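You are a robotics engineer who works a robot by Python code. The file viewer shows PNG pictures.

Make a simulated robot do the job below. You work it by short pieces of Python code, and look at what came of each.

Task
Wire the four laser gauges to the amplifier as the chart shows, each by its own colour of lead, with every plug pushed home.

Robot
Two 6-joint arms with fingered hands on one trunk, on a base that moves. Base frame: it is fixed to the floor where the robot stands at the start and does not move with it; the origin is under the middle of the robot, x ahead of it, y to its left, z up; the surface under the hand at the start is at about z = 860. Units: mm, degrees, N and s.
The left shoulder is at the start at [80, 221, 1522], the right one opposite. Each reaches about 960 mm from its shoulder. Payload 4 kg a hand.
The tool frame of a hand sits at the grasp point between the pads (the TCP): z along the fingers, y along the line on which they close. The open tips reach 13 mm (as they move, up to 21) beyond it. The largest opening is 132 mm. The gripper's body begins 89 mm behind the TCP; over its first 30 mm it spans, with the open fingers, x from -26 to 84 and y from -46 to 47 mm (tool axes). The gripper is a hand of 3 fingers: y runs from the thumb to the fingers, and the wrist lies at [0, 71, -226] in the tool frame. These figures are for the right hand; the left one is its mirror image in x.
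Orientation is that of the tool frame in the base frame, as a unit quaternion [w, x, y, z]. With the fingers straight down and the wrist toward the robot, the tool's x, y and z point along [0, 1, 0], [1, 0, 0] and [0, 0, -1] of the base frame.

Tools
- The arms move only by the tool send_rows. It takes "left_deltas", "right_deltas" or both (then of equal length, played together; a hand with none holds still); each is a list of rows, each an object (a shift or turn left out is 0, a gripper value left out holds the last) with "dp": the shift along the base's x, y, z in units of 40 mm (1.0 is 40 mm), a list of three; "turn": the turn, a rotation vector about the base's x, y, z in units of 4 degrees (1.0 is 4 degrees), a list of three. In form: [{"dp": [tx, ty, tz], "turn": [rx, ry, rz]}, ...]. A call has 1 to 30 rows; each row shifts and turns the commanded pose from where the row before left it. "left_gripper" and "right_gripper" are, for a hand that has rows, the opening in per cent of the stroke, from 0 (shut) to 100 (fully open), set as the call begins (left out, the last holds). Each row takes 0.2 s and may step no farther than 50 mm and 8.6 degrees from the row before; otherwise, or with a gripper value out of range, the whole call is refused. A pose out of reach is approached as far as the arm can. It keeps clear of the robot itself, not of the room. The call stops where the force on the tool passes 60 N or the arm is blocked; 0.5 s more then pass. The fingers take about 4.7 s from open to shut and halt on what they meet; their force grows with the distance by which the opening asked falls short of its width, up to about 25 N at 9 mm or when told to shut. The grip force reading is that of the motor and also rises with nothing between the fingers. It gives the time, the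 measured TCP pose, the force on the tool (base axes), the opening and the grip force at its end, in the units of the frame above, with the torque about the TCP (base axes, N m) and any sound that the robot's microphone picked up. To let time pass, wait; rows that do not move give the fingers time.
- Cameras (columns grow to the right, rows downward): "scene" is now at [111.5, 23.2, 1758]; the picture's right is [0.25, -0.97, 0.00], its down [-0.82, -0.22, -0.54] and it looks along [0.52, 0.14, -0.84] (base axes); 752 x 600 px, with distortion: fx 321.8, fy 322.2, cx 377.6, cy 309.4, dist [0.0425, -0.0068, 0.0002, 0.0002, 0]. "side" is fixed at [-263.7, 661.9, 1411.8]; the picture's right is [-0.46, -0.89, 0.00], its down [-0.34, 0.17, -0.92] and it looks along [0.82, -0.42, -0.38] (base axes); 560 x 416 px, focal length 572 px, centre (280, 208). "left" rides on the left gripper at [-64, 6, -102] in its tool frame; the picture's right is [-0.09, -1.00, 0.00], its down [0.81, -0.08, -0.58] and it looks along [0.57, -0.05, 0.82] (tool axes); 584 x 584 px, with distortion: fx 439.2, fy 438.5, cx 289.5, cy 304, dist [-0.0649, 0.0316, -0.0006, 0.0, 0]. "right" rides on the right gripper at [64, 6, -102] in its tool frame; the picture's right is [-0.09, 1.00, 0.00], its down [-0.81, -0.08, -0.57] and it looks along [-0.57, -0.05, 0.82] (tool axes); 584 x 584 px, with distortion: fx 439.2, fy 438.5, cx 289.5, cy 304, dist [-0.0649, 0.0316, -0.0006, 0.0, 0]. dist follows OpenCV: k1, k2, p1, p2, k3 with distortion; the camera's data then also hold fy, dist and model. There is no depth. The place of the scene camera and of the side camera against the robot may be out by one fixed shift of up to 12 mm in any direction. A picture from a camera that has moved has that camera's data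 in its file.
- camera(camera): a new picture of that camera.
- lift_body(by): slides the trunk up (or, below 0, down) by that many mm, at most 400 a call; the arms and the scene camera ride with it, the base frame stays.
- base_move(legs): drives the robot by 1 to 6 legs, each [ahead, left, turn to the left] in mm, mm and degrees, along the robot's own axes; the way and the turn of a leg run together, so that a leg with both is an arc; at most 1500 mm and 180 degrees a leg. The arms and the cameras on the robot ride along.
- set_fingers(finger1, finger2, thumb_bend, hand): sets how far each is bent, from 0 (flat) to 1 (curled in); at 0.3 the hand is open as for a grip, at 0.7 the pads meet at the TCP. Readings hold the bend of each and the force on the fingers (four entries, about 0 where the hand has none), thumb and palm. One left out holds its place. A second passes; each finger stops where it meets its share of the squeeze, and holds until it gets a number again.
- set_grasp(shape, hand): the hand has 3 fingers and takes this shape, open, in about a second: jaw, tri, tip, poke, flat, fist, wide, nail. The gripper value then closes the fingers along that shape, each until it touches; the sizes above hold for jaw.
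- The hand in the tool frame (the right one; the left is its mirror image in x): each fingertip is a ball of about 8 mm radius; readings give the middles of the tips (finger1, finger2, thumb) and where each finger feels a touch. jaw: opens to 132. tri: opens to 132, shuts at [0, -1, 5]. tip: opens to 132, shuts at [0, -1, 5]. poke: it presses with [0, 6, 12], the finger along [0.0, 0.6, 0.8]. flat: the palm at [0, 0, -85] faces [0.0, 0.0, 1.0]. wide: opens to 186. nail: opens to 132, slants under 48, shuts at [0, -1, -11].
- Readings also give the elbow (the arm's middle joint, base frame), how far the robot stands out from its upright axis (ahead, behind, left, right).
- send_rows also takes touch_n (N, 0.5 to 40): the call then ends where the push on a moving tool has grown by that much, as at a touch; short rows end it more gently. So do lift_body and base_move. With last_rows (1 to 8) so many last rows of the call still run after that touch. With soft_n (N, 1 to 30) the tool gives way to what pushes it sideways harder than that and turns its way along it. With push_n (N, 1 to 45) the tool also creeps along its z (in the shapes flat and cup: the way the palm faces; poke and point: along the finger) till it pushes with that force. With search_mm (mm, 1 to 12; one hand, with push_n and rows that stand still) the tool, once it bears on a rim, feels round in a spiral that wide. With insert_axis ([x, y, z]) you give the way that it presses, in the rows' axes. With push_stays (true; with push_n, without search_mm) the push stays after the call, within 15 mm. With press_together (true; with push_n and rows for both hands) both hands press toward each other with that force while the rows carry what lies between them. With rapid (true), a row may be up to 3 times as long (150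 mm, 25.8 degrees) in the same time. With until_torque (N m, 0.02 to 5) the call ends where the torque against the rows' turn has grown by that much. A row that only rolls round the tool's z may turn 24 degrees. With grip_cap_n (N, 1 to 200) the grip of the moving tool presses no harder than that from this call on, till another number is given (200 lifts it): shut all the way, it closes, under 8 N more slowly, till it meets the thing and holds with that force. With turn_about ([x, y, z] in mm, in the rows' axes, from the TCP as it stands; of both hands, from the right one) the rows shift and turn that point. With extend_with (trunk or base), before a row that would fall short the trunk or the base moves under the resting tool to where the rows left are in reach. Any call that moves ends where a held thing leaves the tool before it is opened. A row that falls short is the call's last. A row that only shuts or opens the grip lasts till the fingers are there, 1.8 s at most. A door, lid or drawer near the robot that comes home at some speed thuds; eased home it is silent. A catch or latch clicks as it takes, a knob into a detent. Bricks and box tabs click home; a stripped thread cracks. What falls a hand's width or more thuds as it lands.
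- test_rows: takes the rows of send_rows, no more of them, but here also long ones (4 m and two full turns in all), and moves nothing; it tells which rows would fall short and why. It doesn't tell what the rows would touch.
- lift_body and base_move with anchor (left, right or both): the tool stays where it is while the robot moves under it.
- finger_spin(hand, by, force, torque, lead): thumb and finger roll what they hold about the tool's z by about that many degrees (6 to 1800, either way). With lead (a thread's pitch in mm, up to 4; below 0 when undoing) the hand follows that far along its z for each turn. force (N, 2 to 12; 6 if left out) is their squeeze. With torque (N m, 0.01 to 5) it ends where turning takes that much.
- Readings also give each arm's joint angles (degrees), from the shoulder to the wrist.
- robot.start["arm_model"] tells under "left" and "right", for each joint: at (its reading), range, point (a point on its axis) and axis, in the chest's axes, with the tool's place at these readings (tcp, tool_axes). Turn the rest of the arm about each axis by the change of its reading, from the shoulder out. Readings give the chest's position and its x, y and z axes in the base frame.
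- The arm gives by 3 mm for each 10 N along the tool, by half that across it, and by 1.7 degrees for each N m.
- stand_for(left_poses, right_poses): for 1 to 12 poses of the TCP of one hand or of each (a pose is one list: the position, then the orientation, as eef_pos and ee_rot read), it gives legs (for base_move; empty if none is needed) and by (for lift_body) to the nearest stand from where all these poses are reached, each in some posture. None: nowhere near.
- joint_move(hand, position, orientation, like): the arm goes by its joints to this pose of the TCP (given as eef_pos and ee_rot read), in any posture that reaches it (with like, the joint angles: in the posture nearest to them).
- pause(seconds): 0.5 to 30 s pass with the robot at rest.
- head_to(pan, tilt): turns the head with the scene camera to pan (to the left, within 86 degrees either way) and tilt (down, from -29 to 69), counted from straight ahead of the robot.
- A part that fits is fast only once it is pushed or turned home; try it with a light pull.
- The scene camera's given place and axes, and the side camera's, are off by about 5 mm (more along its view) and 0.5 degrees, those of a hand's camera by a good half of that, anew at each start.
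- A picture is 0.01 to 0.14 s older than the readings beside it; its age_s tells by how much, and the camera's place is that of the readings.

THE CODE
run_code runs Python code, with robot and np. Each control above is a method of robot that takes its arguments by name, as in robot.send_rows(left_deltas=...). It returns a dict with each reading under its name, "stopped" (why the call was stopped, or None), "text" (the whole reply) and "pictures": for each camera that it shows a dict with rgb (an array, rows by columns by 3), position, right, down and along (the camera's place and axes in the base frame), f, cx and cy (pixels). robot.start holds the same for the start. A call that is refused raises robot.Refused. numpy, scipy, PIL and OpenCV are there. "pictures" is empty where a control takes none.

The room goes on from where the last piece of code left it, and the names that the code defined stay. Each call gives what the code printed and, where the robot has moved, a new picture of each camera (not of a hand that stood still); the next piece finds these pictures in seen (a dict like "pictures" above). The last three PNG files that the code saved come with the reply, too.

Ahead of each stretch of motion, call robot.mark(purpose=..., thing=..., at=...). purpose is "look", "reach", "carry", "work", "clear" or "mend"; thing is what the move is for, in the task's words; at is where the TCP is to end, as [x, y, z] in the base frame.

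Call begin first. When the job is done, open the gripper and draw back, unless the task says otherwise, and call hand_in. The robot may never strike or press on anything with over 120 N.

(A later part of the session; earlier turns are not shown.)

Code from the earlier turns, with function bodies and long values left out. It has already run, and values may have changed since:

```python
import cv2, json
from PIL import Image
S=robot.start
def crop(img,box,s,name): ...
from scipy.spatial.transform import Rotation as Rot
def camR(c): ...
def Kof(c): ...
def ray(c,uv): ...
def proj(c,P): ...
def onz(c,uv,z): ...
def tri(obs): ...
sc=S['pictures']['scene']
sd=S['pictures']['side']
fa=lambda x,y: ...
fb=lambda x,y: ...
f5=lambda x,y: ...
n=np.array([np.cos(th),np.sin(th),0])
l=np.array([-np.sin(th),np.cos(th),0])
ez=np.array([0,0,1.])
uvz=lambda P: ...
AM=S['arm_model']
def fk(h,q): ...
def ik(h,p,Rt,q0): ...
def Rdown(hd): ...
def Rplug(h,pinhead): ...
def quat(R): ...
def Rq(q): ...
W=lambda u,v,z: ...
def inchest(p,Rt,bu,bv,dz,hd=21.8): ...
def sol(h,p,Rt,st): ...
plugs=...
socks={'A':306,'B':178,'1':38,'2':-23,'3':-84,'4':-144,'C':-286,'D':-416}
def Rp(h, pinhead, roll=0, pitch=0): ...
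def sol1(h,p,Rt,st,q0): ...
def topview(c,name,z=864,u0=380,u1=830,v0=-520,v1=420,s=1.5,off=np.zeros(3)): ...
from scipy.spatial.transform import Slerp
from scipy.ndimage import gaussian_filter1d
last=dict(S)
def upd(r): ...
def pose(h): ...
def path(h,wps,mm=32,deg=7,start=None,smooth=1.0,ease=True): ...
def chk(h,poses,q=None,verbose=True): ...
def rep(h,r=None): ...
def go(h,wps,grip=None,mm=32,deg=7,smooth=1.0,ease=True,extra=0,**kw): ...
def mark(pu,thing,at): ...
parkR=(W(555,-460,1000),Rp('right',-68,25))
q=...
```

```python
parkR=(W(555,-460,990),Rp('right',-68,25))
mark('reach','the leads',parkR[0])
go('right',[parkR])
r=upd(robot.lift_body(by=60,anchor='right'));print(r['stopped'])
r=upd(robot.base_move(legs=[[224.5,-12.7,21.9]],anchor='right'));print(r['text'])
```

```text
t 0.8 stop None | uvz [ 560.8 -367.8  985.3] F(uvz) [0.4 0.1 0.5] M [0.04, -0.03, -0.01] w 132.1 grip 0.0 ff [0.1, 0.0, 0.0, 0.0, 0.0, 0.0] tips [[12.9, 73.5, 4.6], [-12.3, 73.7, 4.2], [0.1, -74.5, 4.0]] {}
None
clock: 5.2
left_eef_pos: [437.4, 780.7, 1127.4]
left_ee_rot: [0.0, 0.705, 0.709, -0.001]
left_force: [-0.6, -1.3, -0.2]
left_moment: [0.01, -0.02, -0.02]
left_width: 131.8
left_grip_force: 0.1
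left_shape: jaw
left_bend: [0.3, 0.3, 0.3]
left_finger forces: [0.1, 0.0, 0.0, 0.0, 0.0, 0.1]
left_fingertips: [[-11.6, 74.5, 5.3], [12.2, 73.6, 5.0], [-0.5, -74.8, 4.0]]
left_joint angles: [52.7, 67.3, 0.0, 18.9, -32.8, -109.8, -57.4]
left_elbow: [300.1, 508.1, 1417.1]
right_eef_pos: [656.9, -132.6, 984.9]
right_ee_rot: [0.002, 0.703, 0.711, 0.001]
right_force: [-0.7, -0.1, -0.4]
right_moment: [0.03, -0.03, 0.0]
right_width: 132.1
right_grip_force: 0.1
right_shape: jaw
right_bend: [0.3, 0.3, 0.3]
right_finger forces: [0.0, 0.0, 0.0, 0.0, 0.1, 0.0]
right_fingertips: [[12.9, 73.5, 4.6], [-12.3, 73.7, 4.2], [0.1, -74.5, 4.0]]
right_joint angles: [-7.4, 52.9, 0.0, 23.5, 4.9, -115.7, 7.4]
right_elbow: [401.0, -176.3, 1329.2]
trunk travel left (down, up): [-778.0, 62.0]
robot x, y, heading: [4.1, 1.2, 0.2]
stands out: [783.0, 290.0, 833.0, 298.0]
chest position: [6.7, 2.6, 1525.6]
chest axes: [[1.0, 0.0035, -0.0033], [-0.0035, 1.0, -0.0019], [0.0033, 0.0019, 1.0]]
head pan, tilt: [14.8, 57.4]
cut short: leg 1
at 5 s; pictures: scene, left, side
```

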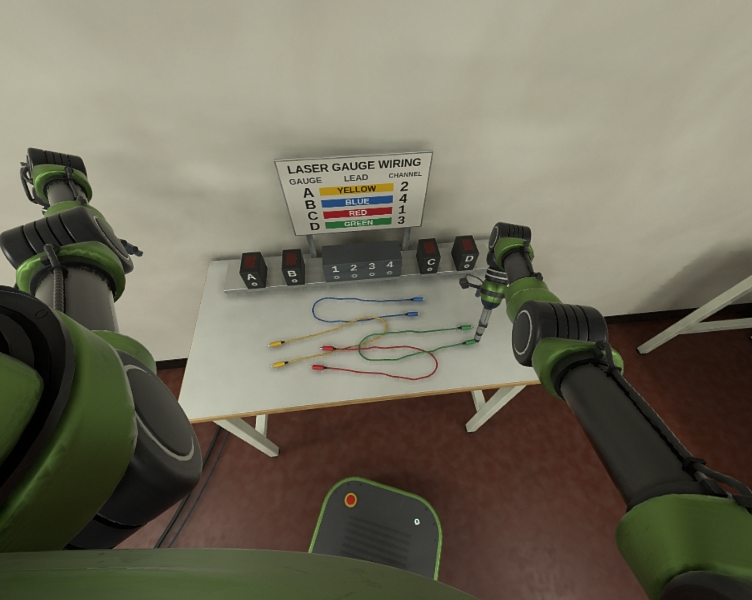

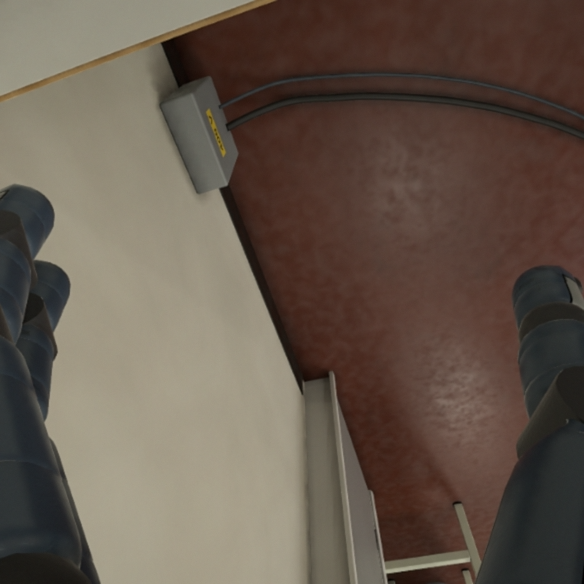

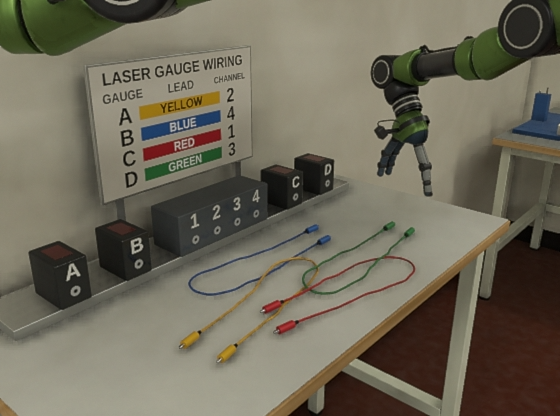

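```python
rows,out=path('right',[parkR]);print(np.array([r['dp']+r['turn'] for r in rows]).round(2).tolist())
chk('right',out)
t=robot.test_rows(right_deltas=rows);print(t)
for d in ([{'turn':[0,-2,0]}],[{'dp':[0,0,-.5]}],[{'dp':[0,0,-.3],'turn':[0,-1,0]}],[{'dp':[0,-.5,0],'turn':[0,-2,0]}]):
    print(d,robot.test_rows(right_deltas=d)['text'])
```

```text
[[0.08, -0.23, 0.01, 0.13, -0.64, 0.55], [0.15, -0.46, 0.03, 0.26, -1.27, 1.1], [0.15, -0.46, 0.03, 0.26, -1.27, 1.1], [0.15, -0.46, 0.03, 0.26, -1.27, 1.1], [0.15, -0.46, 0.03, 0.26, -1.27, 1.1], [0.05, -0.14, 0.01, 0.08, -0.38, 0.33]]
[ 560.1 -376.7  985.4] [  -7.    51.6    0.    26.2    3.2 -115.     4.6] 1.3
[ 558.9 -396.1  986.5] [  -5.5   46.8    0.    35.8   -0.1 -115.    -1.9] 7.9
[ 557.7 -415.5  987.6] [  -3.7   40.7    0.    47.6   -2.8 -115.    -8.8] 7.0
[ 556.5 -434.8  988.6] [  -1.7   35.8    0.    57.4   -4.9 -114.4  -15.8] 0.0
[ 555.4 -454.2  989.7] [   0.6   32.8    0.    62.4   -6.  -110.7  -22.5] 0.0
[ 555. -460.  990.] [   1.4   32.     0.    63.7   -6.2 -109.5  -24.5] 0.0
{'stopped': None, 'text': 'right hand would fall short: row 1, 2, 3, 4, 5 (row 1: joint 5 at its end (1 is at the shoulder); short by 7.0 mm and 3.0 degrees; another posture of the arm reaches the last pose; with extend_with the robot looks for a place from which the rows are in reach)\nright fingertips at the last pose, as now bent (base frame): [[743.0, -186.0, 1019.0], [752.0, -208.0, 1019.0], [622.0, -248.0, 956.0]]', 'right hand would fall short': 'row 1, 2, 3, 4, 5 (row 1: joint 5 at its end (1 is at the shoulder); short by 7.0 mm and 3.0 degrees; another posture of the arm reaches the last pose; with extend_with the robot looks for a place from which the rows are in reach)', 'right fingertips at the last pose, as now bent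 (base frame)': [[743.0, -186.0, 1019.0], [752.0, -208.0, 1019.0], [622.0, -248.0, 956.0]], 'pictures': {}}
[{'turn': [0, -2, 0]}] right hand would fall short: row 1 (row 1: joint 5 at its end (1 is at the shoulder); short by 1.0 mm and 8.0 degrees; the last pose is in reach with the trunk moved by 50.0 mm; with extend_with the robot looks for a place from which the rows are in reach)
right fingertips at the last pose, as now bent (base frame): [[728.0, -122.0, 992.0], [728.0, -146.0, 992.0], [581.0, -136.0, 972.0]]
[{'dp': [0, 0, -0.5]}] right hand would fall short: row 1 (row 1: the arm is stretched; short by 11.0 mm and 0.0 degrees; no clear posture reaches the last pose from here; it does with the base 600.0 mm ahead and 0.0 to the left; it does with the tool turned by [0.0, -15.0, 0.0] degrees about the base axes; with extend_with the robot looks for a place from which the rows are in reach)
right fingertips at the last pose, as now bent (base frame): [[728.0, -122.0, 962.0], [728.0, -146.0, 962.0], [579.0, -136.0, 962.0]]
[{'dp': [0, 0, -0.3], 'turn': [0, -1, 0]}] every row is in reach
right fingertips at the last pose, as now bent (base frame): [[728.0, -122.0, 975.0], [729.0, -146.0, 975.0], [580.0, -136.0, 965.0]]
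[{'dp': [0, -0.5, 0], 'turn': [0, -2, 0]}] right hand would fall short: row 1 (row 1: joint 5 at its end (1 is at the shoulder); short by 19.0 mm and 8.0 degrees; the last pose is in reach with the trunk moved by 50.0 mm; with extend_with the robot looks for a place from which the rows are in reach)
right fingertips at the last pose, as now bent (base frame): [[728.0, -142.0, 992.0], [728.0, -166.0, 992.0], [581.0, -156.0, 972.0]]
at 5 s; pictures: scene, side
```

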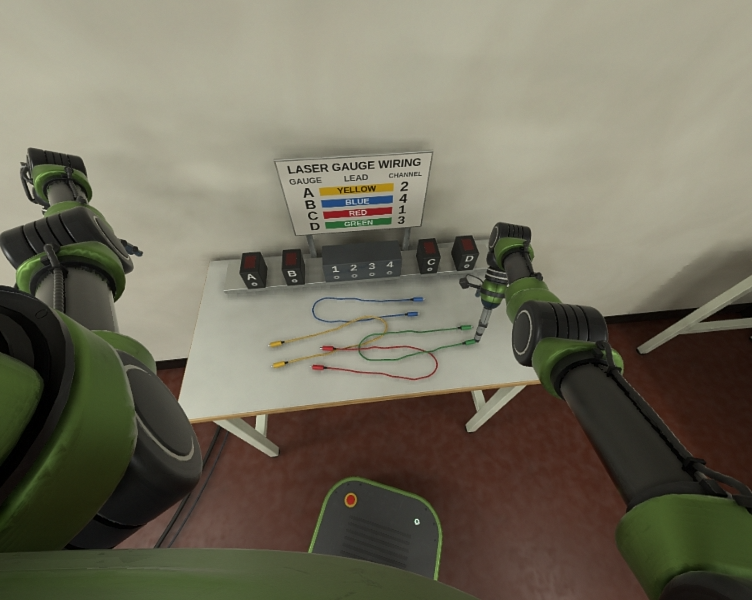

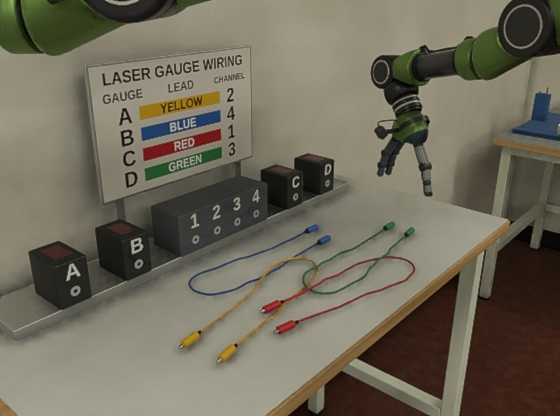

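```python
def fkw(h,q):
    c=np.array(last['chest position']);Rc=np.array(last['chest axes']).T
    p,R,_=fk(h,q);return c+Rc@p,Rot.from_matrix(Rc@R).as_matrix()
def jwps(h,tgt,N=8,qs=None):
    q0=np.array(last[h+'_joint angles']);c=np.array(last['chest position']);Rc=np.array(last['chest axes']).T
    q1,e=ik(h,Rc.T@(tgt[0]-c),Rc.T@tgt[1],q0 if qs is None else qs);print('q1',q1,round(e,1))
    p0,R0=pose(h);pm,Rm=fkw(h,q0);dp=p0-pm;dr=Rot.from_matrix(R0@Rm.T).as_rotvec();o=[]
    for f in np.linspace(0,1,N+1)[1:-1]:
        p,R=fkw(h,q0+(q1-q0)*f);o.append((p+dp*(1-f),Rot.from_rotvec(dr*(1-f)).as_matrix()@R))
    return o+[tgt]
KNOWN=set(S.keys())
def extras(r): return {k:v for k,v in r.items() if k not in KNOWN}
def rep(h,r=None):
    r=r or last;p,R=pose(h);F=np.array(r[h+'_force'])
    print('t',r['clock'],'stop',r['stopped'],'| uvz',uvz(p),'F(uvz)',uvz(F),'M',r[h+'_moment'],'w',r[h+'_width'],'grip',r[h+'_grip_force'],'ff',r[h+'_finger forces'],'tips',r[h+'_fingertips'],extras(r))
def send(h,rows,grip=None,test=True,**kw):
    if test:
        t=robot.test_rows(**{h+'_deltas':rows[:30]})['text']
        if 'every row is in reach' not in t: raise RuntimeError(t)
    for i in range(0,len(rows),30):
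        a={h+'_deltas':rows[i:i+30]}
        if grip is not None and i==0:a[h+'_gripper']=grip
        r=upd(robot.send_rows(**a,**kw))
        if r['stopped'] or any('short' in k for k in r):break
    rep(h,r);return r
def go(h,wps,grip=None,mm=32,deg=7,smooth=1.0,ease=True,extra=0,test=True,**kw):
    rows,out=path(h,wps,mm,deg,smooth=smooth,ease=ease);rows+=[{'dp':[0,0,0]}]*extra
    return send(h,rows,grip,test,**kw)
def dry(h,wps,verbose=False,**kw):
    rows,out=path(h,wps,**kw);q=chk(h,out,verbose=verbose);print(len(rows),'rows; end q',q)
    print(robot.test_rows(**{h+'_deltas':rows[:30]})['text'])
mark('reach','the leads',parkR[0])
r=upd(robot.lift_body(by=58));print(r['stopped'],extras(r),r['trunk travel left (down, up)'])
parkR=(W(555,-460,990),Rp('right',-68,28))
go('right',jwps('right',parkR))
```

```text
None {} [-836.0, 4.0]
q1 [  1.9  30.7   0.   55.7  -4.8 -97.3 -23.9] 0.0
t 8.7 stop None | uvz [ 554.6 -459.3  990.8] F(uvz) [0.  0.6 0.4] M [0.02, 0.0, -0.03] w 132.1 grip 0.0 ff [0.0, 0.0, 0.0, 0.0, 0.0, 0.0] tips [[12.9, 73.5, 4.6], [-12.3, 73.7, 4.2], [0.1, -74.5, 4.0]] {"right joints allow a turn about the tool's z of": [200.0, -140.0]}
at 9 s; pictures: scene, right, left, side
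```

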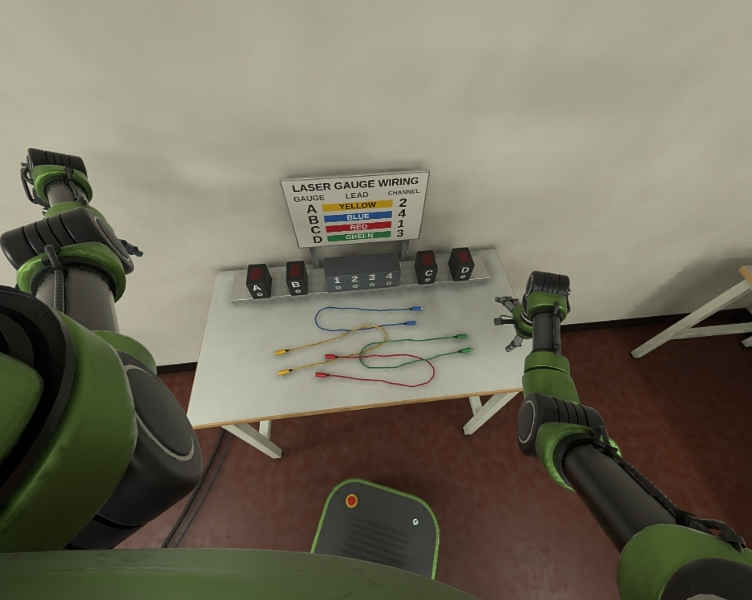

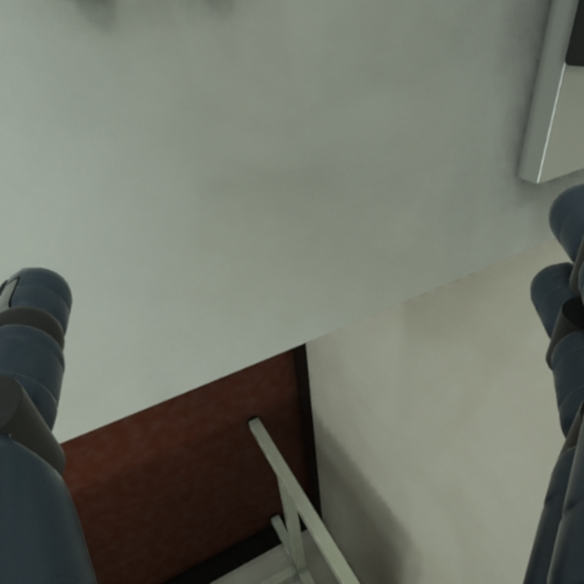

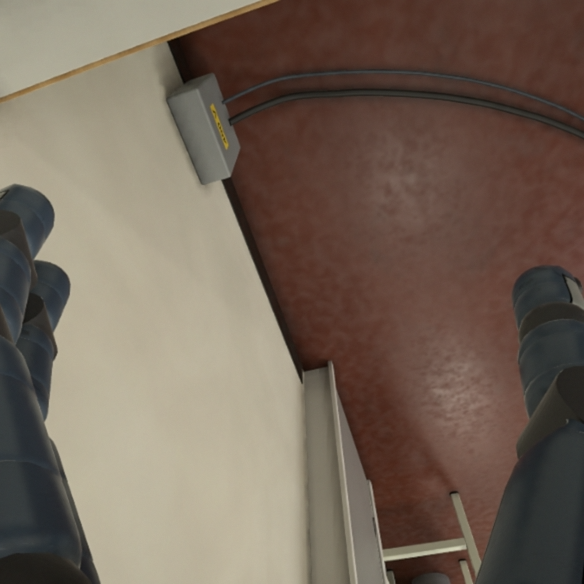

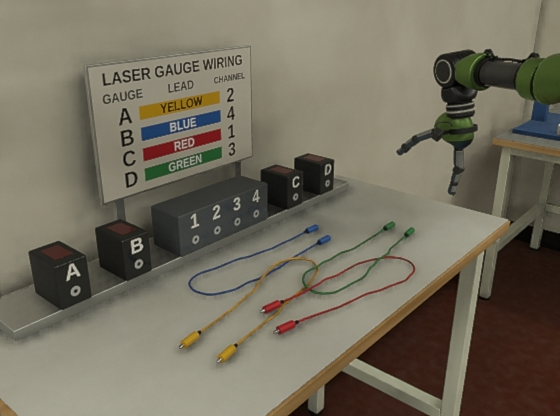

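```python
PIC={'s0':S['pictures'],'s1':dict(seen)}
x,y,hd=last['robot x, y, heading'];tg=W(215,-55,0);dth=21.8-hd
d=Rot.from_euler('z',-(hd+dth/2),degrees=True).apply([tg[0]-x,tg[1]-y,0])/np.sinc(dth/360)
print(d,dth)
r=upd(robot.base_move(legs=[[float(d[0]),float(d[1]),float(dth)]],anchor='right'));print(r['text'])
```

```text
[218.6 -14.2   0. ] 21.6
clock: 14.0
left_eef_pos: [342.1, 910.8, 1185.1]
left_ee_rot: [0.0, 0.563, 0.827, -0.001]
left_force: [0.9, 0.1, 0.2]
left_moment: [-0.01, 0.01, -0.02]
left_width: 131.8
left_grip_force: 0.1
left_shape: jaw
left_bend: [0.3, 0.3, 0.3]
left_finger forces: [0.0, 0.0, 0.1, 0.0, 0.0, 0.1]
left_fingertips: [[-11.6, 74.5, 5.3], [12.2, 73.6, 5.0], [-0.5, -74.8, 4.0]]
left_joint angles: [52.6, 67.3, 0.0, 18.8, -32.8, -109.7, -57.3]
left_elbow: [312.7, 610.7, 1474.6]
right_eef_pos: [687.2, -222.9, 990.6]
right_ee_rot: [0.135, 0.542, 0.804, 0.204]
right_force: [-0.7, -0.9, -0.5]
right_moment: [0.0, 0.01, 0.02]
right_width: 132.1
right_grip_force: 0.1
right_shape: jaw
right_bend: [0.3, 0.3, 0.3]
right_finger forces: [0.0, 0.0, 0.0, 0.1, 0.1, 0.1]
right_fingertips: [[12.9, 73.5, 4.6], [-12.3, 73.7, 4.2], [0.1, -74.5, 4.0]]
right_joint angles: [40.9, -15.1, 0.0, 113.2, -7.8, -106.9, -43.1]
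right_elbow: [318.5, -126.8, 1212.3]
trunk travel left (down, up): [-836.0, 4.0]
robot x, y, heading: [220.6, 24.8, 21.6]
stands out: [573.0, 290.0, 832.0, 460.0]
chest position: [223.8, 31.0, 1583.7]
chest axes: [[0.93, 0.3675, -0.0016], [-0.3675, 0.93, -0.0013], [0.001, 0.0018, 1.0]]
head pan, tilt: [14.8, 57.4]
at 14 s; pictures: scene, left, side
```

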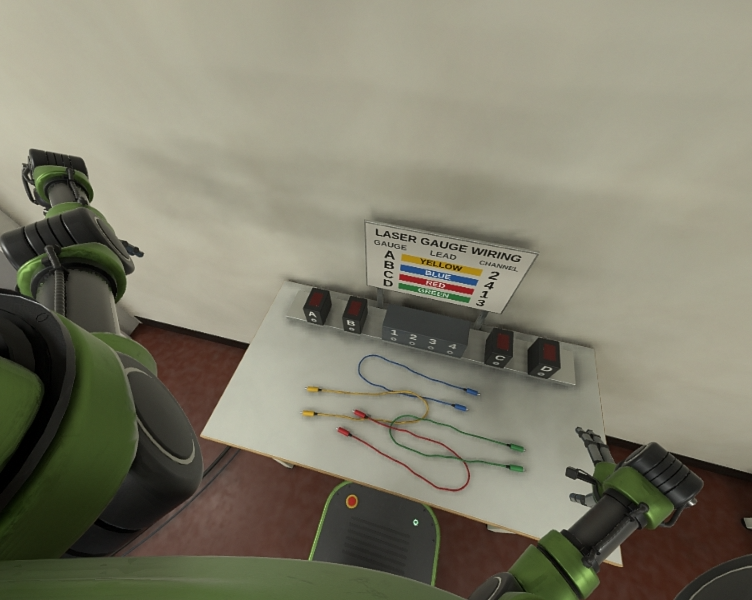

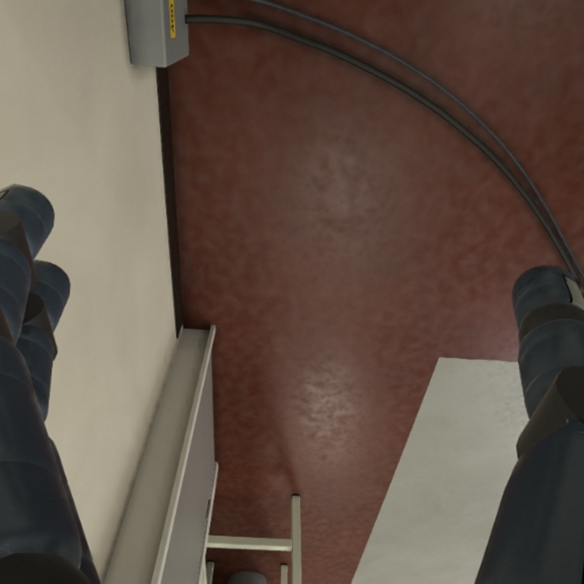

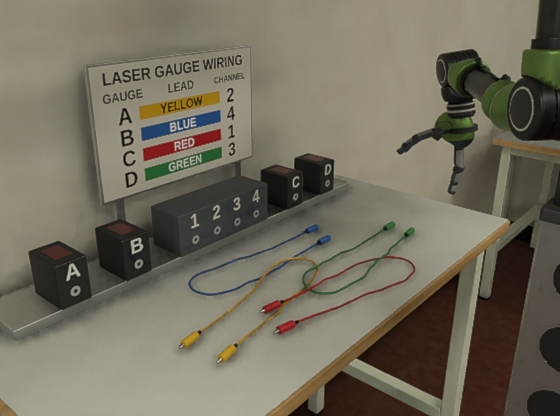

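```python
PIC['s2']=dict(seen)
topview(seen['scene'],'a.png')
mid=(W(690,170,1010),Rp('left',15))
w=jwps('left',mid,qs=[0,30,0,50,-40,-85,-80])
for p,R in w:print(uvz(p),R[:,2])
dry('left',w)
dry('left',[mid],True)
```

```text
q1 [ -9.1   1.5   0.   98.9 -40.6 -99.7 -94.9] 0.0
[ 718.3  657.3 1144.8] [ 0. -0. -1.]
[ 764.5  585.  1108. ] [ 0. -0. -1.]
[ 792.7  506.4 1075.9] [ 0. -0. -1.]
[ 802.6  426.1 1049.2] [ 0. -0. -1.]
[ 794.8  348.6 1028.6] [ 0. -0. -1.]
[ 771.4  278.1 1014.9] [ 0. -0. -1.]
[ 735.3  217.8 1008.6] [ 0. -0. -1.]
[ 690.  170. 1010.] [ 0.  0. -1.]
[ 666.1  708.6 1178.5] [  51.1   69.7    0.    12.1  -32.3 -105.8  -55.4] 1.2
[ 724.9  646.  1139.3] [ 43.6  71.2   0.    2.  -32.3 -96.2 -54.5] 2.7
[ 741.   621.8 1126.8] [ 41.   70.1   0.    2.  -32.6 -94.8 -55.3] 6.1
[ 756.2  597.2 1114.4] [ 38.4  68.9   0.    2.  -32.9 -93.3 -56. ] 9.2
[ 769.   571.1 1102.5] [ 35.7  67.8   0.    2.  -33.3 -92.  -56.7] 13.2
[ 779.4  543.6 1091.1] [ 33.   66.7   0.    2.  -33.7 -90.7 -57.5] 18.3
[ 788.6  515.6 1079.9] [ 30.3  65.5   0.    2.  -34.1 -89.4 -58.3] 23.0
[ 794.9  486.7 1069.4] [ 27.5  64.4   0.    2.  -34.6 -88.3 -59.1] 29.1
[ 798.7  457.  1059.5] [ 24.6  63.2   0.    2.  -35.1 -87.2 -59.9] 36.0
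[ 800.9  427.1 1050. ] [ 21.7  62.    0.    2.  -35.6 -86.1 -60.7] 42.9
[ 799.5  396.8 1041.4] [ 18.7  60.8   0.    2.  -36.2 -85.3 -61.6] 51.5
[ 796.2  366.5 1033.5] [ 15.6  59.7   0.    2.  -36.8 -84.4 -62.5] 60.4
[ 790.2  336.5 1026.5] [ 12.4  58.5   0.    2.  -37.5 -83.7 -63.4] 70.2
[ 780.9  307.  1020.6] [  9.1  57.3   0.    2.  -38.2 -83.2 -64.4] 81.4
[ 769.6  278.1 1015.5] [  5.7  56.1   0.    2.  -39.  -82.7 -65.3] 93.0
[ 754.8  250.6 1012.1] [  2.1  54.8   0.    2.  -39.8 -82.5 -66.2] 106.3
[ 737.9  224.2 1009.7] [ -1.6  53.6   0.    2.  -40.7 -82.4 -67.2] 120.3
[ 718.1  199.9 1009.2] [ -5.4  52.4   0.    2.  -41.7 -82.5 -68.2] 135.9
[ 696.5  176.9 1009.8] [ -9.6  51.1   0.    2.  -42.6 -82.8 -69. ] 152.0
[ 690.  170. 1010.] [-10.9  50.7   0.    2.  -42.9 -82.9 -69.2] 156.6
22 rows; end q [-10.9  50.7   0.    2.  -42.9 -82.9 -69.2]
every row is in reach
left fingertips at the last pose, as now bent (base frame): [[584.0, 338.0, 1007.0], [607.0, 344.0, 1007.0], [557.0, 485.0, 1008.0]]
[ 656.8  704.  1180.4] [  51.4   61.3    0.    29.6  -34.5 -113.1  -61.6] 0.0
[ 658.6  674.8 1171.1] [  49.5   54.3    0.    41.3  -36.9 -115.   -67.9] 8.3
[ 660.4  645.7 1161.8] [  47.6   47.9    0.    51.2  -38.8 -115.   -73.5] 16.6
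[ 662.2  616.5 1152.5] [  45.4   41.4    0.    61.3  -40.4 -115.   -78.6] 19.9
[ 664.   587.3 1143.2] [  43.    35.8    0.    69.8  -41.5 -115.   -82.7] 19.4
[ 665.9  558.1 1133.9] [  40.4   31.1    0.    76.5  -42.3 -115.   -86.1] 16.5
[ 667.7  528.9 1124.6] [  37.6   27.     0.    82.   -42.8 -115.   -88.8] 12.2
[ 669.5  499.8 1115.2] [  34.6   23.4    0.    86.6  -43.2 -115.   -91. ] 7.0
[ 671.3  470.6 1105.9] [  31.4   20.2    0.    90.4  -43.4 -115.   -92.8] 1.3
[ 673.1  441.4 1096.6] [  28.1   17.1    0.    93.5  -43.3 -114.   -94.1] 0.0
[ 674.9  412.2 1087.3] [  24.7   14.1    0.    96.   -43.1 -112.6  -95.1] 0.0
[ 676.8  383.  1078. ] [  21.1   11.5    0.    98.1  -42.8 -111.2  -95.7] 0.0
[ 678.6  353.8 1068.7] [  17.2    9.1    0.    99.6  -42.5 -109.7  -96.1] 0.0
[ 680.4  324.7 1059.4] [  13.3    7.     0.   100.7  -42.2 -108.2  -96.2] 0.0
[ 682.2  295.5 1050. ] [   9.2    5.2    0.   101.3  -41.8 -106.7  -96.2] 0.0
[ 684.   266.3 1040.7] [   5.     3.7    0.   101.5  -41.5 -105.1  -96. ] 0.0
[ 685.8  237.1 1031.4] [   0.7    2.7    0.   101.2  -41.2 -103.6  -95.7] 0.0
[ 687.6  207.9 1022.1] [  -3.6    1.9    0.   100.5  -40.9 -101.9  -95.3] 0.0
[ 689.5  178.8 1012.8] [  -7.9    1.6    0.    99.3  -40.7 -100.2  -95. ] 0.0
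[ 690.  170. 1010.] [ -9.1   1.5   0.   98.9 -40.6 -99.7 -94.9] 0.0
20 rows; end q [ -9.1   1.5   0.   98.9 -40.6 -99.7 -94.9]
left hand would fall short: row 2, 3, 4, 5, 6, 7, 8, 9, 10, 11, 12, 13, 14, 15, 16, 17, 18 (row 2: joint 5 at its end (1 is at the shoulder); short by 27.0 mm and 4.0 degrees; another posture of the arm reaches the last pose; with extend_with the robot looks for a place from which the rows are in reach)
left fingertips at the last pose, as now bent (base frame): [[584.0, 338.0, 1007.0], [607.0, 344.0, 1007.0], [557.0, 485.0, 1008.0]]
at 14 s; pictures: scene, side, a.png
```

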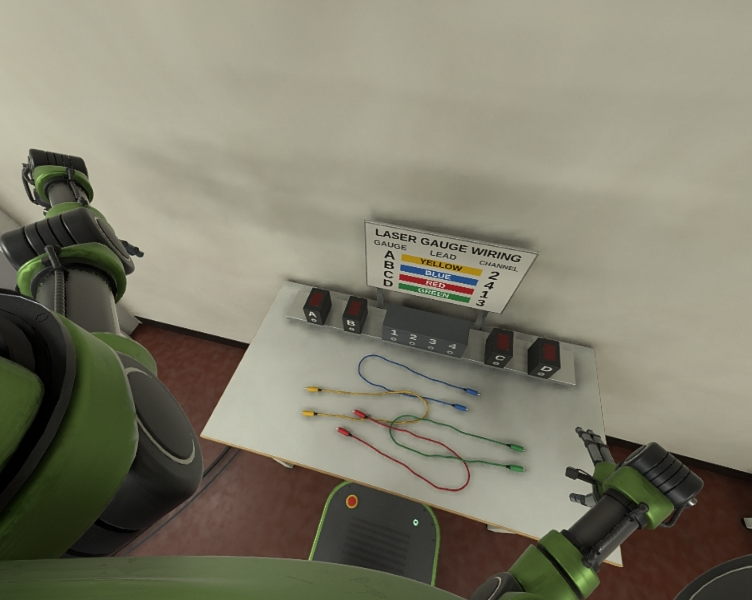

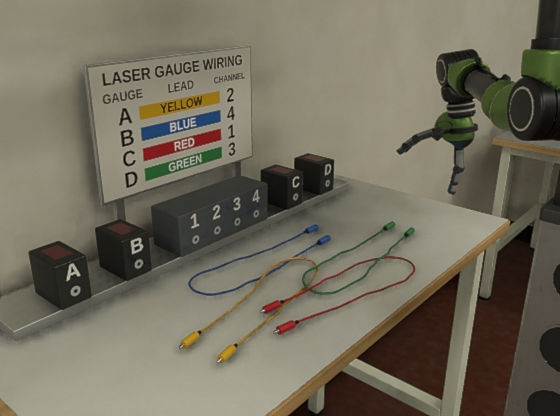

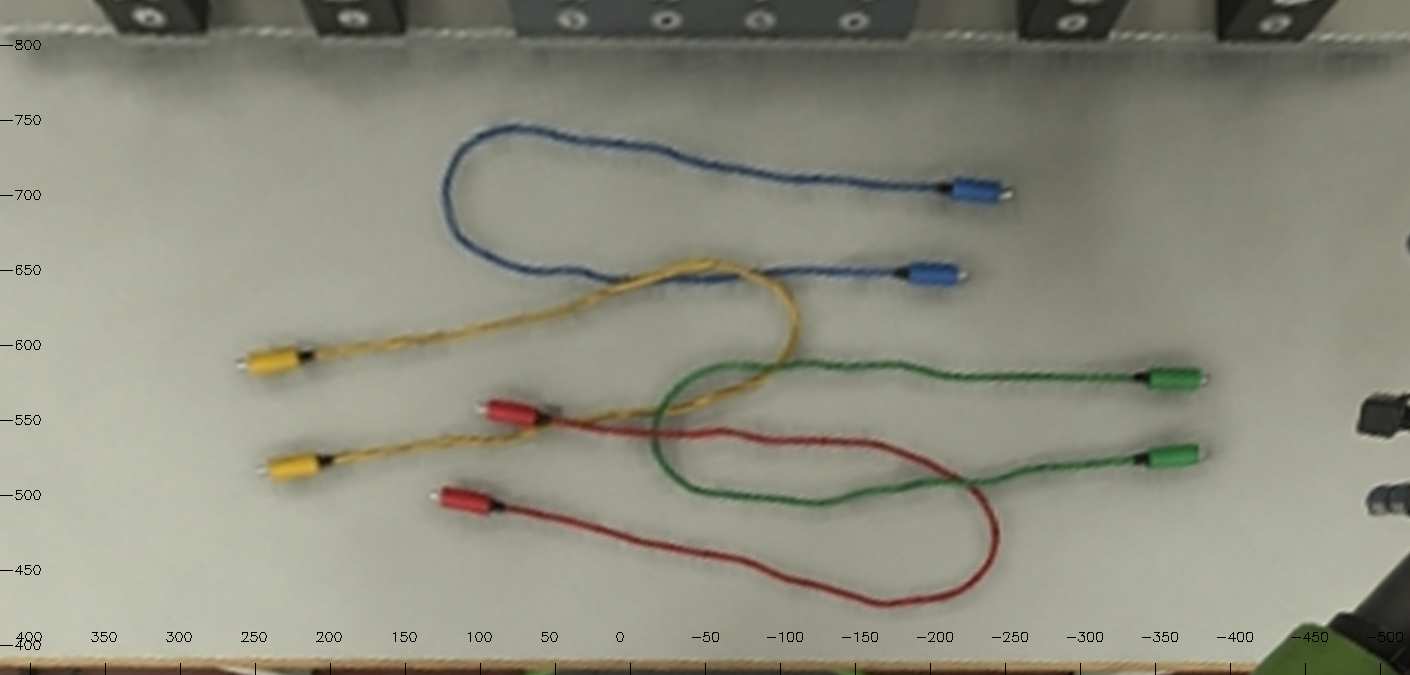

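```python
for h in ('left','right'): AM[h]['range'][3][0]=12.6
mark('reach','blue lead, first plug',W(712,-234,866))
w=[(W(685,570,1095),Rp('left',80,12)),mid]
rows,out=path('left',w,mm=40,deg=7.5)
t=robot.test_rows(left_deltas=rows)['text'];print(t)
if 'every row' in t:
    r=upd(robot.set_grasp(shape='nail',hand='left'));rep('left',r)
    go('left',w,grip=30,mm=40,deg=7.5)
```

```text
every row is in reach
left fingertips at the last pose, as now bent (base frame): [[584.0, 338.0, 1007.0], [607.0, 344.0, 1007.0], [557.0, 485.0, 1007.0]]
t 14.9 stop None | uvz [ 656.1  718.9 1184.9] F(uvz) [-0.5  1.2  0.3] M [-0.01, 0.0, -0.02] w 131.8 grip 0.1 ff [0.1, 0.1, 0.1, 0.0, 0.0, 0.0] tips [[-11.6, 74.5, 5.3], [12.2, 73.6, 5.0], [-0.5, -74.8, 4.0]] {}
t 19.1 stop None | uvz [ 691.1  168.  1013.2] F(uvz) [ 0.2 -0.4 -0.1] M [-0.01, -0.01, 0.01] w 39.8 grip 0.0 ff [0.0, 0.0, 0.0, 0.0, 0.0, 0.0] tips [[-11.8, 28.4, -10.7], [12.3, 28.0, -11.1], [0.4, -28.6, -12.6]] {"left joints allow a turn about the tool's z of": [70.0, -20.0]}
at 19 s; pictures: scene, left, side
```

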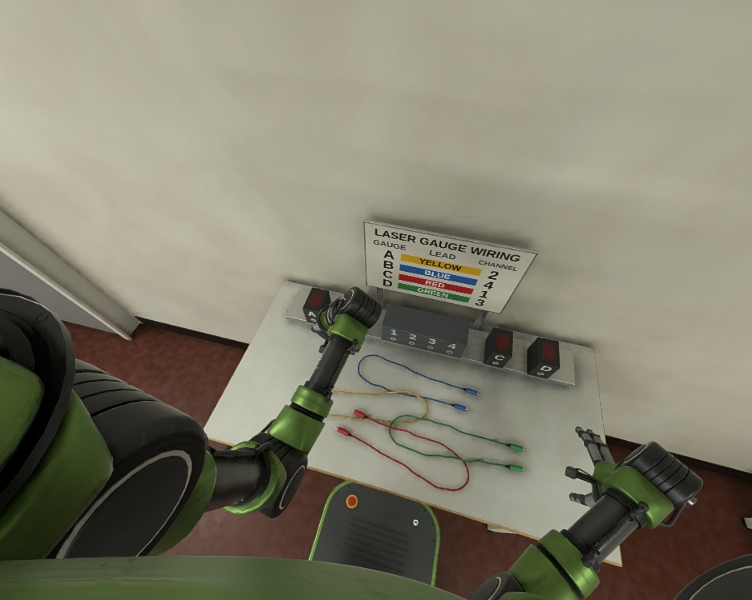

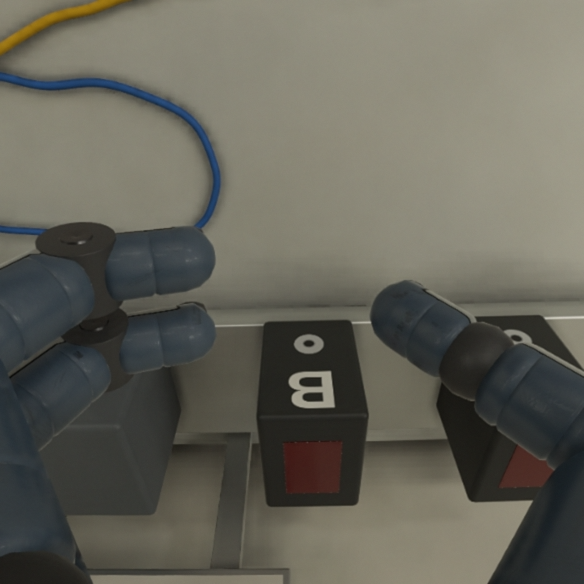

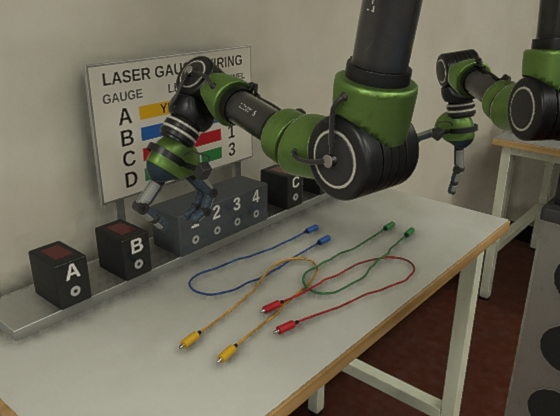

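```python
PIC['l1']=dict(seen);lc=seen['left']
crop(lc['rgb'],(230,280,400,450),6,'a.png')
topview(lc,'b.png',z=862,u0=560,u1=830,v0=-50,v1=400,s=3)
print(uvz(onz(lc,(308.5,343.5),905)),uvz(tri([(lc,(308.5,343.5)),(sd,fb(416,401))])[0]))
for ro,pi in ((0,0),(2,3),(2,5)):
    print(ro,pi);dry('left',[(W(715,-200,950),Rp('left',-65,ro,pi)),(W(717,-226,905),Rp('left',-70,ro,pi)),(W(717,-226,855),Rp('left',-70,ro,pi))])
print(last['left_joint angles'],last['trunk travel left (down, up)'])
```

```text
[804.4 177.5 905. ] [799.4 179.4 917.7]
0 0
[ 717. -226.  855.] [-47.4  40.    0.   12.6 -53.9 -34.5 -93.2] 2.8
17 rows; end q [-47.4  40.    0.   12.6 -53.9 -34.5 -93.2]
every row is in reach
left fingertips at the last pose, as now bent (base frame): [[716.0, 58.0, 865.0], [725.0, 35.0, 865.0], [774.0, 66.0, 866.0]]
2 3
17 rows; end q [-45.9  38.8   0.   15.1 -47.9 -32.6 -98. ]
every row is in reach
left fingertips at the last pose, as now bent (base frame): [[717.0, 59.0, 865.0], [725.0, 36.0, 866.0], [774.0, 67.0, 865.0]]
2 5
17 rows; end q [ -45.3   34.3    0.    23.9  -42.5  -33.7 -103.3]
every row is in reach
left fingertips at the last pose, as now bent (base frame): [[716.0, 59.0, 865.0], [725.0, 37.0, 867.0], [774.0, 67.0, 864.0]]
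[-9.6, 1.1, 0.0, 100.1, -40.9, -100.4, -94.8] [-836.0, 4.0]
at 19 s; pictures: scene, side, a.png, b.png
```

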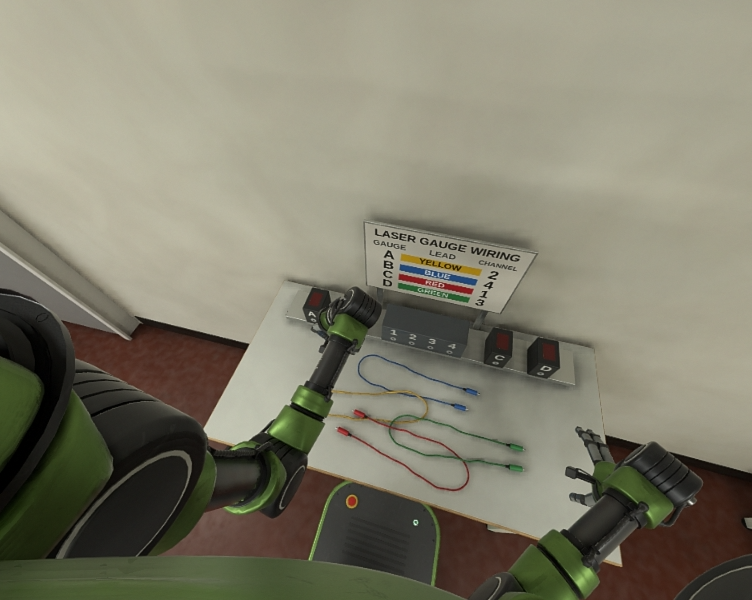

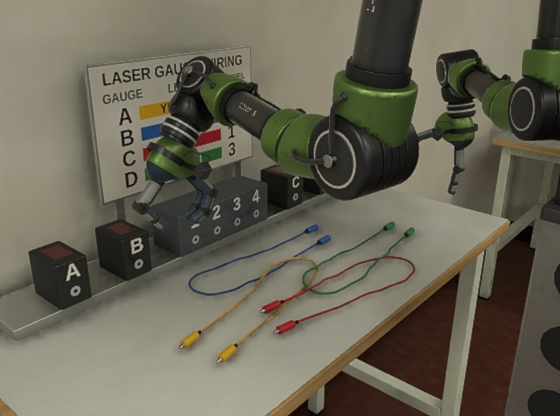

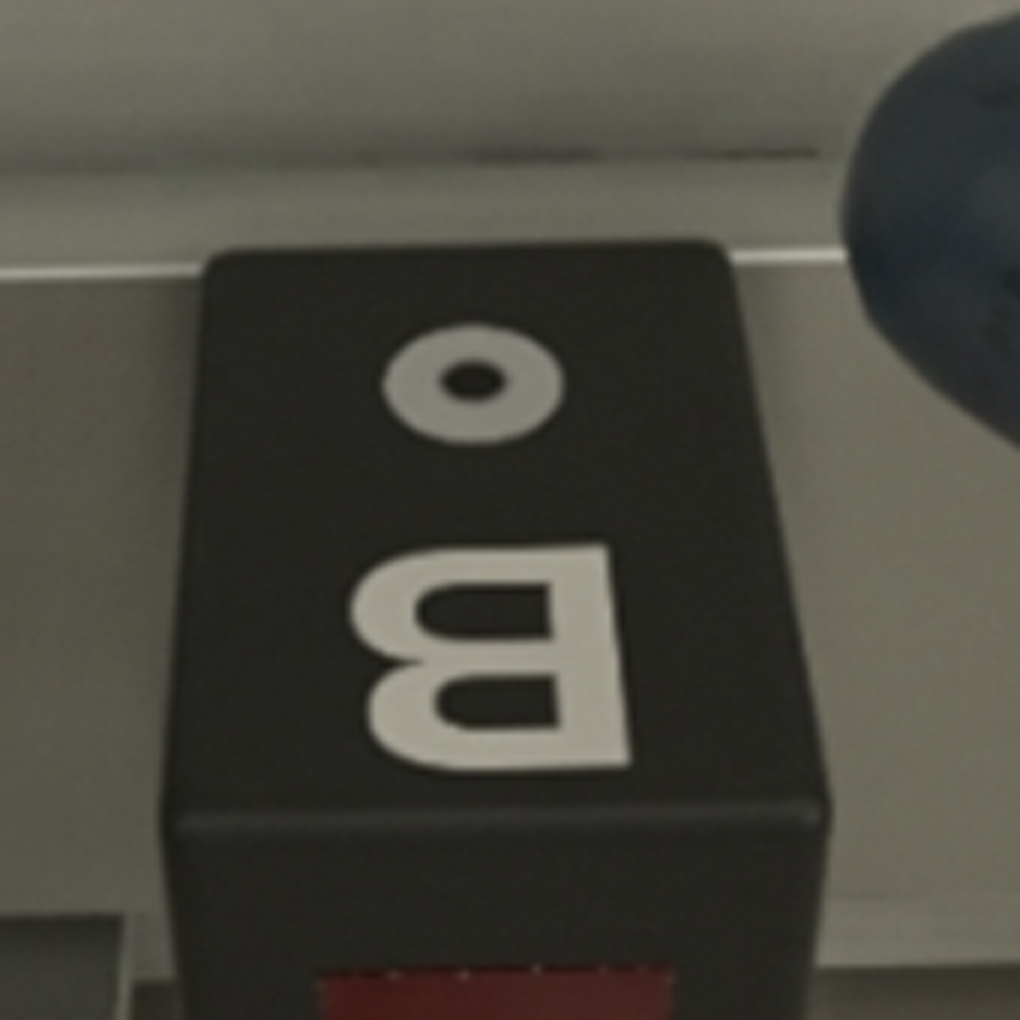

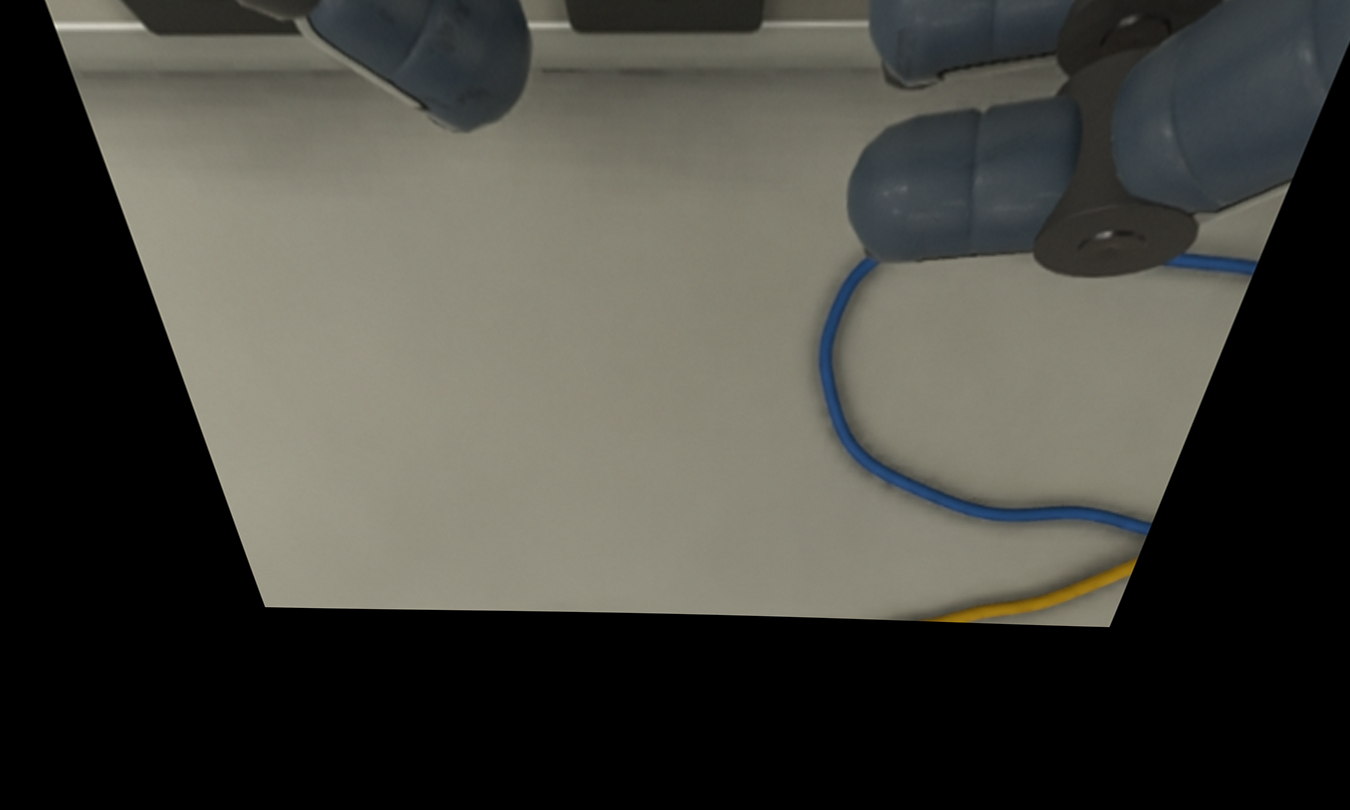

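```python
def snap(h,key=None):
    r=robot.camera(camera=h);c=r['pictures'][h]
    if h+'_eef_pos' in r: upd(r)
    if h in ('left','right'):
        c['tcp'],c['R']=pose(h);c['tips']=np.array(last[h+'_fingertips']);c['hand']=h
    if key: PIC[key]=c
    return c
snap('left','L1')
go('left',[(W(710,-175,945),Rp('left',-58,2,4))],grip=21,mm=36)
c=snap('left','L2');Image.fromarray(c['rgb']).save('a.png')
go('left',[(W(714,-222,892),Rp('left',-70,2,4))])
c=snap('left','L3')
```

```text
t 22.1 stop None | uvz [ 705.8 -175.2  943.2] F(uvz) [-0.5  1.5 -0.5] M [0.02, 0.0, 0.0] w 28.3 grip 0.0 ff [0.1, 0.0, 0.1, 0.1, 0.0, 0.1] tips [[-12.1, 21.7, -10.8], [11.8, 22.2, -10.4], [-0.3, -22.7, -12.2]] {"left joints allow a turn about the tool's z of": [40.0, -120.0]}
t 23.5 stop None | uvz [ 715.  -220.9  891.6] F(uvz) [ 0.4 -0.1 -0.3] M [-0.04, -0.02, -0.01] w 28.3 grip 0.1 ff [0.0, 0.1, 0.0, 0.1, 0.1, 0.0] tips [[-12.1, 21.7, -10.8], [11.8, 22.2, -10.4], [-0.3, -22.7, -12.2]] {"left joints allow a turn about the tool's z of": [30.0, -40.0]}
at 23 s; pictures: scene, left, side, a.png
```

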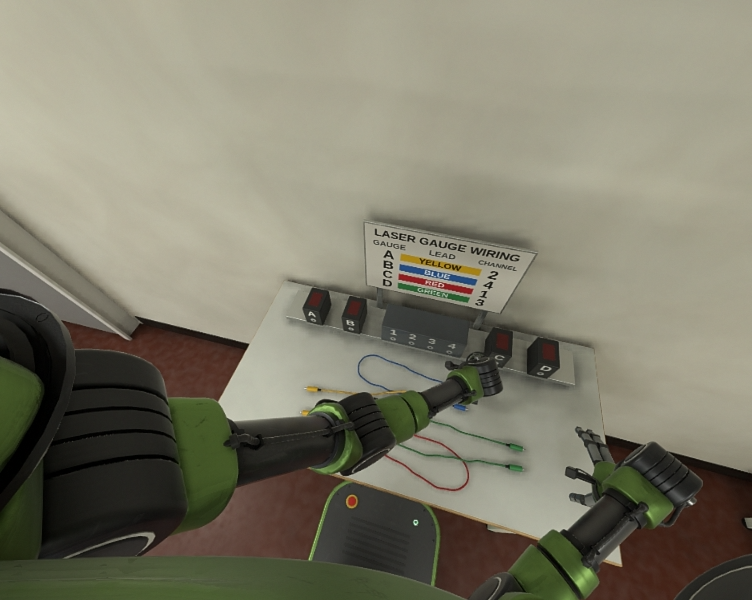

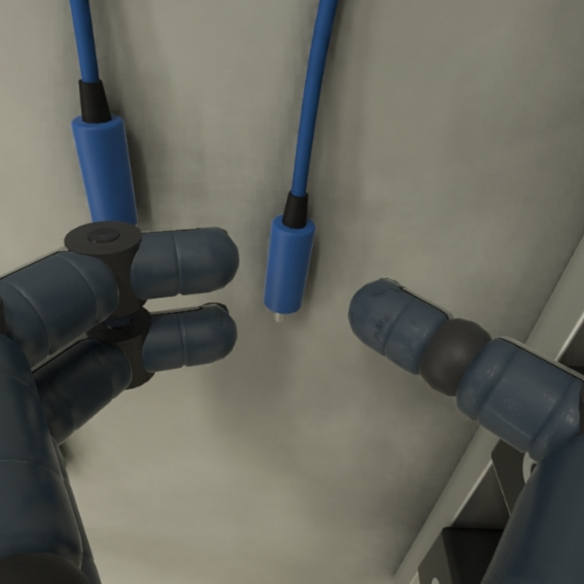

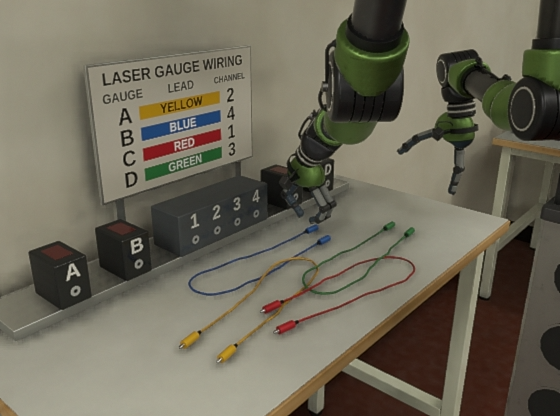

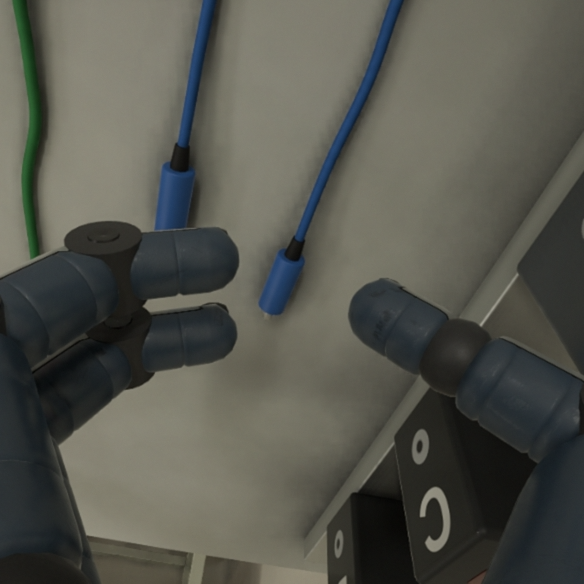

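```python
def sph(c,C,r,N=60):
    o=c['position'];d=C-o;D=np.linalg.norm(d);d=d/D;a=np.cross(d,[.3,.5,.8]);a/=np.linalg.norm(a);b=np.cross(d,a)
    t=np.linspace(0,2*np.pi,N);rr=r*np.sqrt(1-(r/D)**2)
    return proj(c,C-d*r*r/D+rr*(np.outer(np.cos(t),a)+np.outer(np.sin(t),b)))
def show(c,box,s,name,curves=(),pts=(),gain=1.0,grid=True):
    x0,y0,x1,y1=box
    im=cv2.resize(c['rgb'][y0:y1,x0:x1],None,fx=s,fy=s,interpolation=cv2.INTER_CUBIC)
    im=np.clip(im*gain,0,255).astype(np.uint8)
    T=lambda p:(np.array(p)-[x0,y0]+.5)*s-.5
    for cu in curves: cv2.polylines(im,[np.round(T(cu)*16).astype(np.int32)],False,(255,0,255),1,cv2.LINE_AA,4)
    for p in pts: cv2.drawMarker(im,tuple(int(round(v)) for v in T(p)),(255,255,0),0,10,1)
    if grid:
        for x in range((x0//20+1)*20,x1,20): X=int(T((x,0))[0]);cv2.line(im,(X,0),(X,8),(255,255,255));cv2.putText(im,str(x),(X-12,20),0,.4,(255,255,255))
        for y in range((y0//20+1)*20,y1,20): Y=int(T((0,y))[1]);cv2.line(im,(0,Y),(8,Y),(255,255,255));cv2.putText(im,str(y),(10,Y+4),0,.4,(255,255,255))
    Image.fromarray(im).save(name)
for k in ('L1','L2','L3'):
    c=PIC[k];print(c['R'].T@(c['position']-c['tcp']),np.round(camR(c)@c['R'],3).tolist())
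c=PIC['L3']
show(c,(150,170,450,400),4,'a.png',[sph(c,c['tcp']+c['R']@t,8) for t in c['tips']],gain=1.5)
c=S['pictures']['left'];c['tcp']=np.array(S['left_eef_pos']);c['R']=Rq(S['left_ee_rot']);c['tips']=np.array(S['left_fingertips']);c['hand']='left';PIC['L0']=c
show(c,(0,150,584,400),2,'b.png',[sph(c,c['tcp']+c['R']@t,8) for t in c['tips']],gain=1.5)
c=S['pictures']['right'];c['tcp']=np.array(S['right_eef_pos']);c['R']=Rq(S['right_ee_rot']);c['tips']=np.array(S['right_fingertips']);c['hand']='right';PIC['R0']=c
show(c,(0,150,584,400),2,'c.png',[sph(c,c['tcp']+c['R']@t,8) for t in c['tips']],gain=1.5)
```

```text
[ -64.6    6.  -101. ] [[-0.092, -0.996, -0.002], [0.814, -0.074, -0.576], [0.573, -0.055, 0.818]]
[ -64.8    4.6 -102.4] [[-0.092, -0.996, 0.0], [0.814, -0.075, -0.575], [0.573, -0.053, 0.818]]
[ -66.6    6.8 -102.4] [[-0.092, -0.996, 0.001], [0.815, -0.076, -0.575], [0.572, -0.052, 0.818]]
at 23 s; pictures: a.png, b.png, c.png
```

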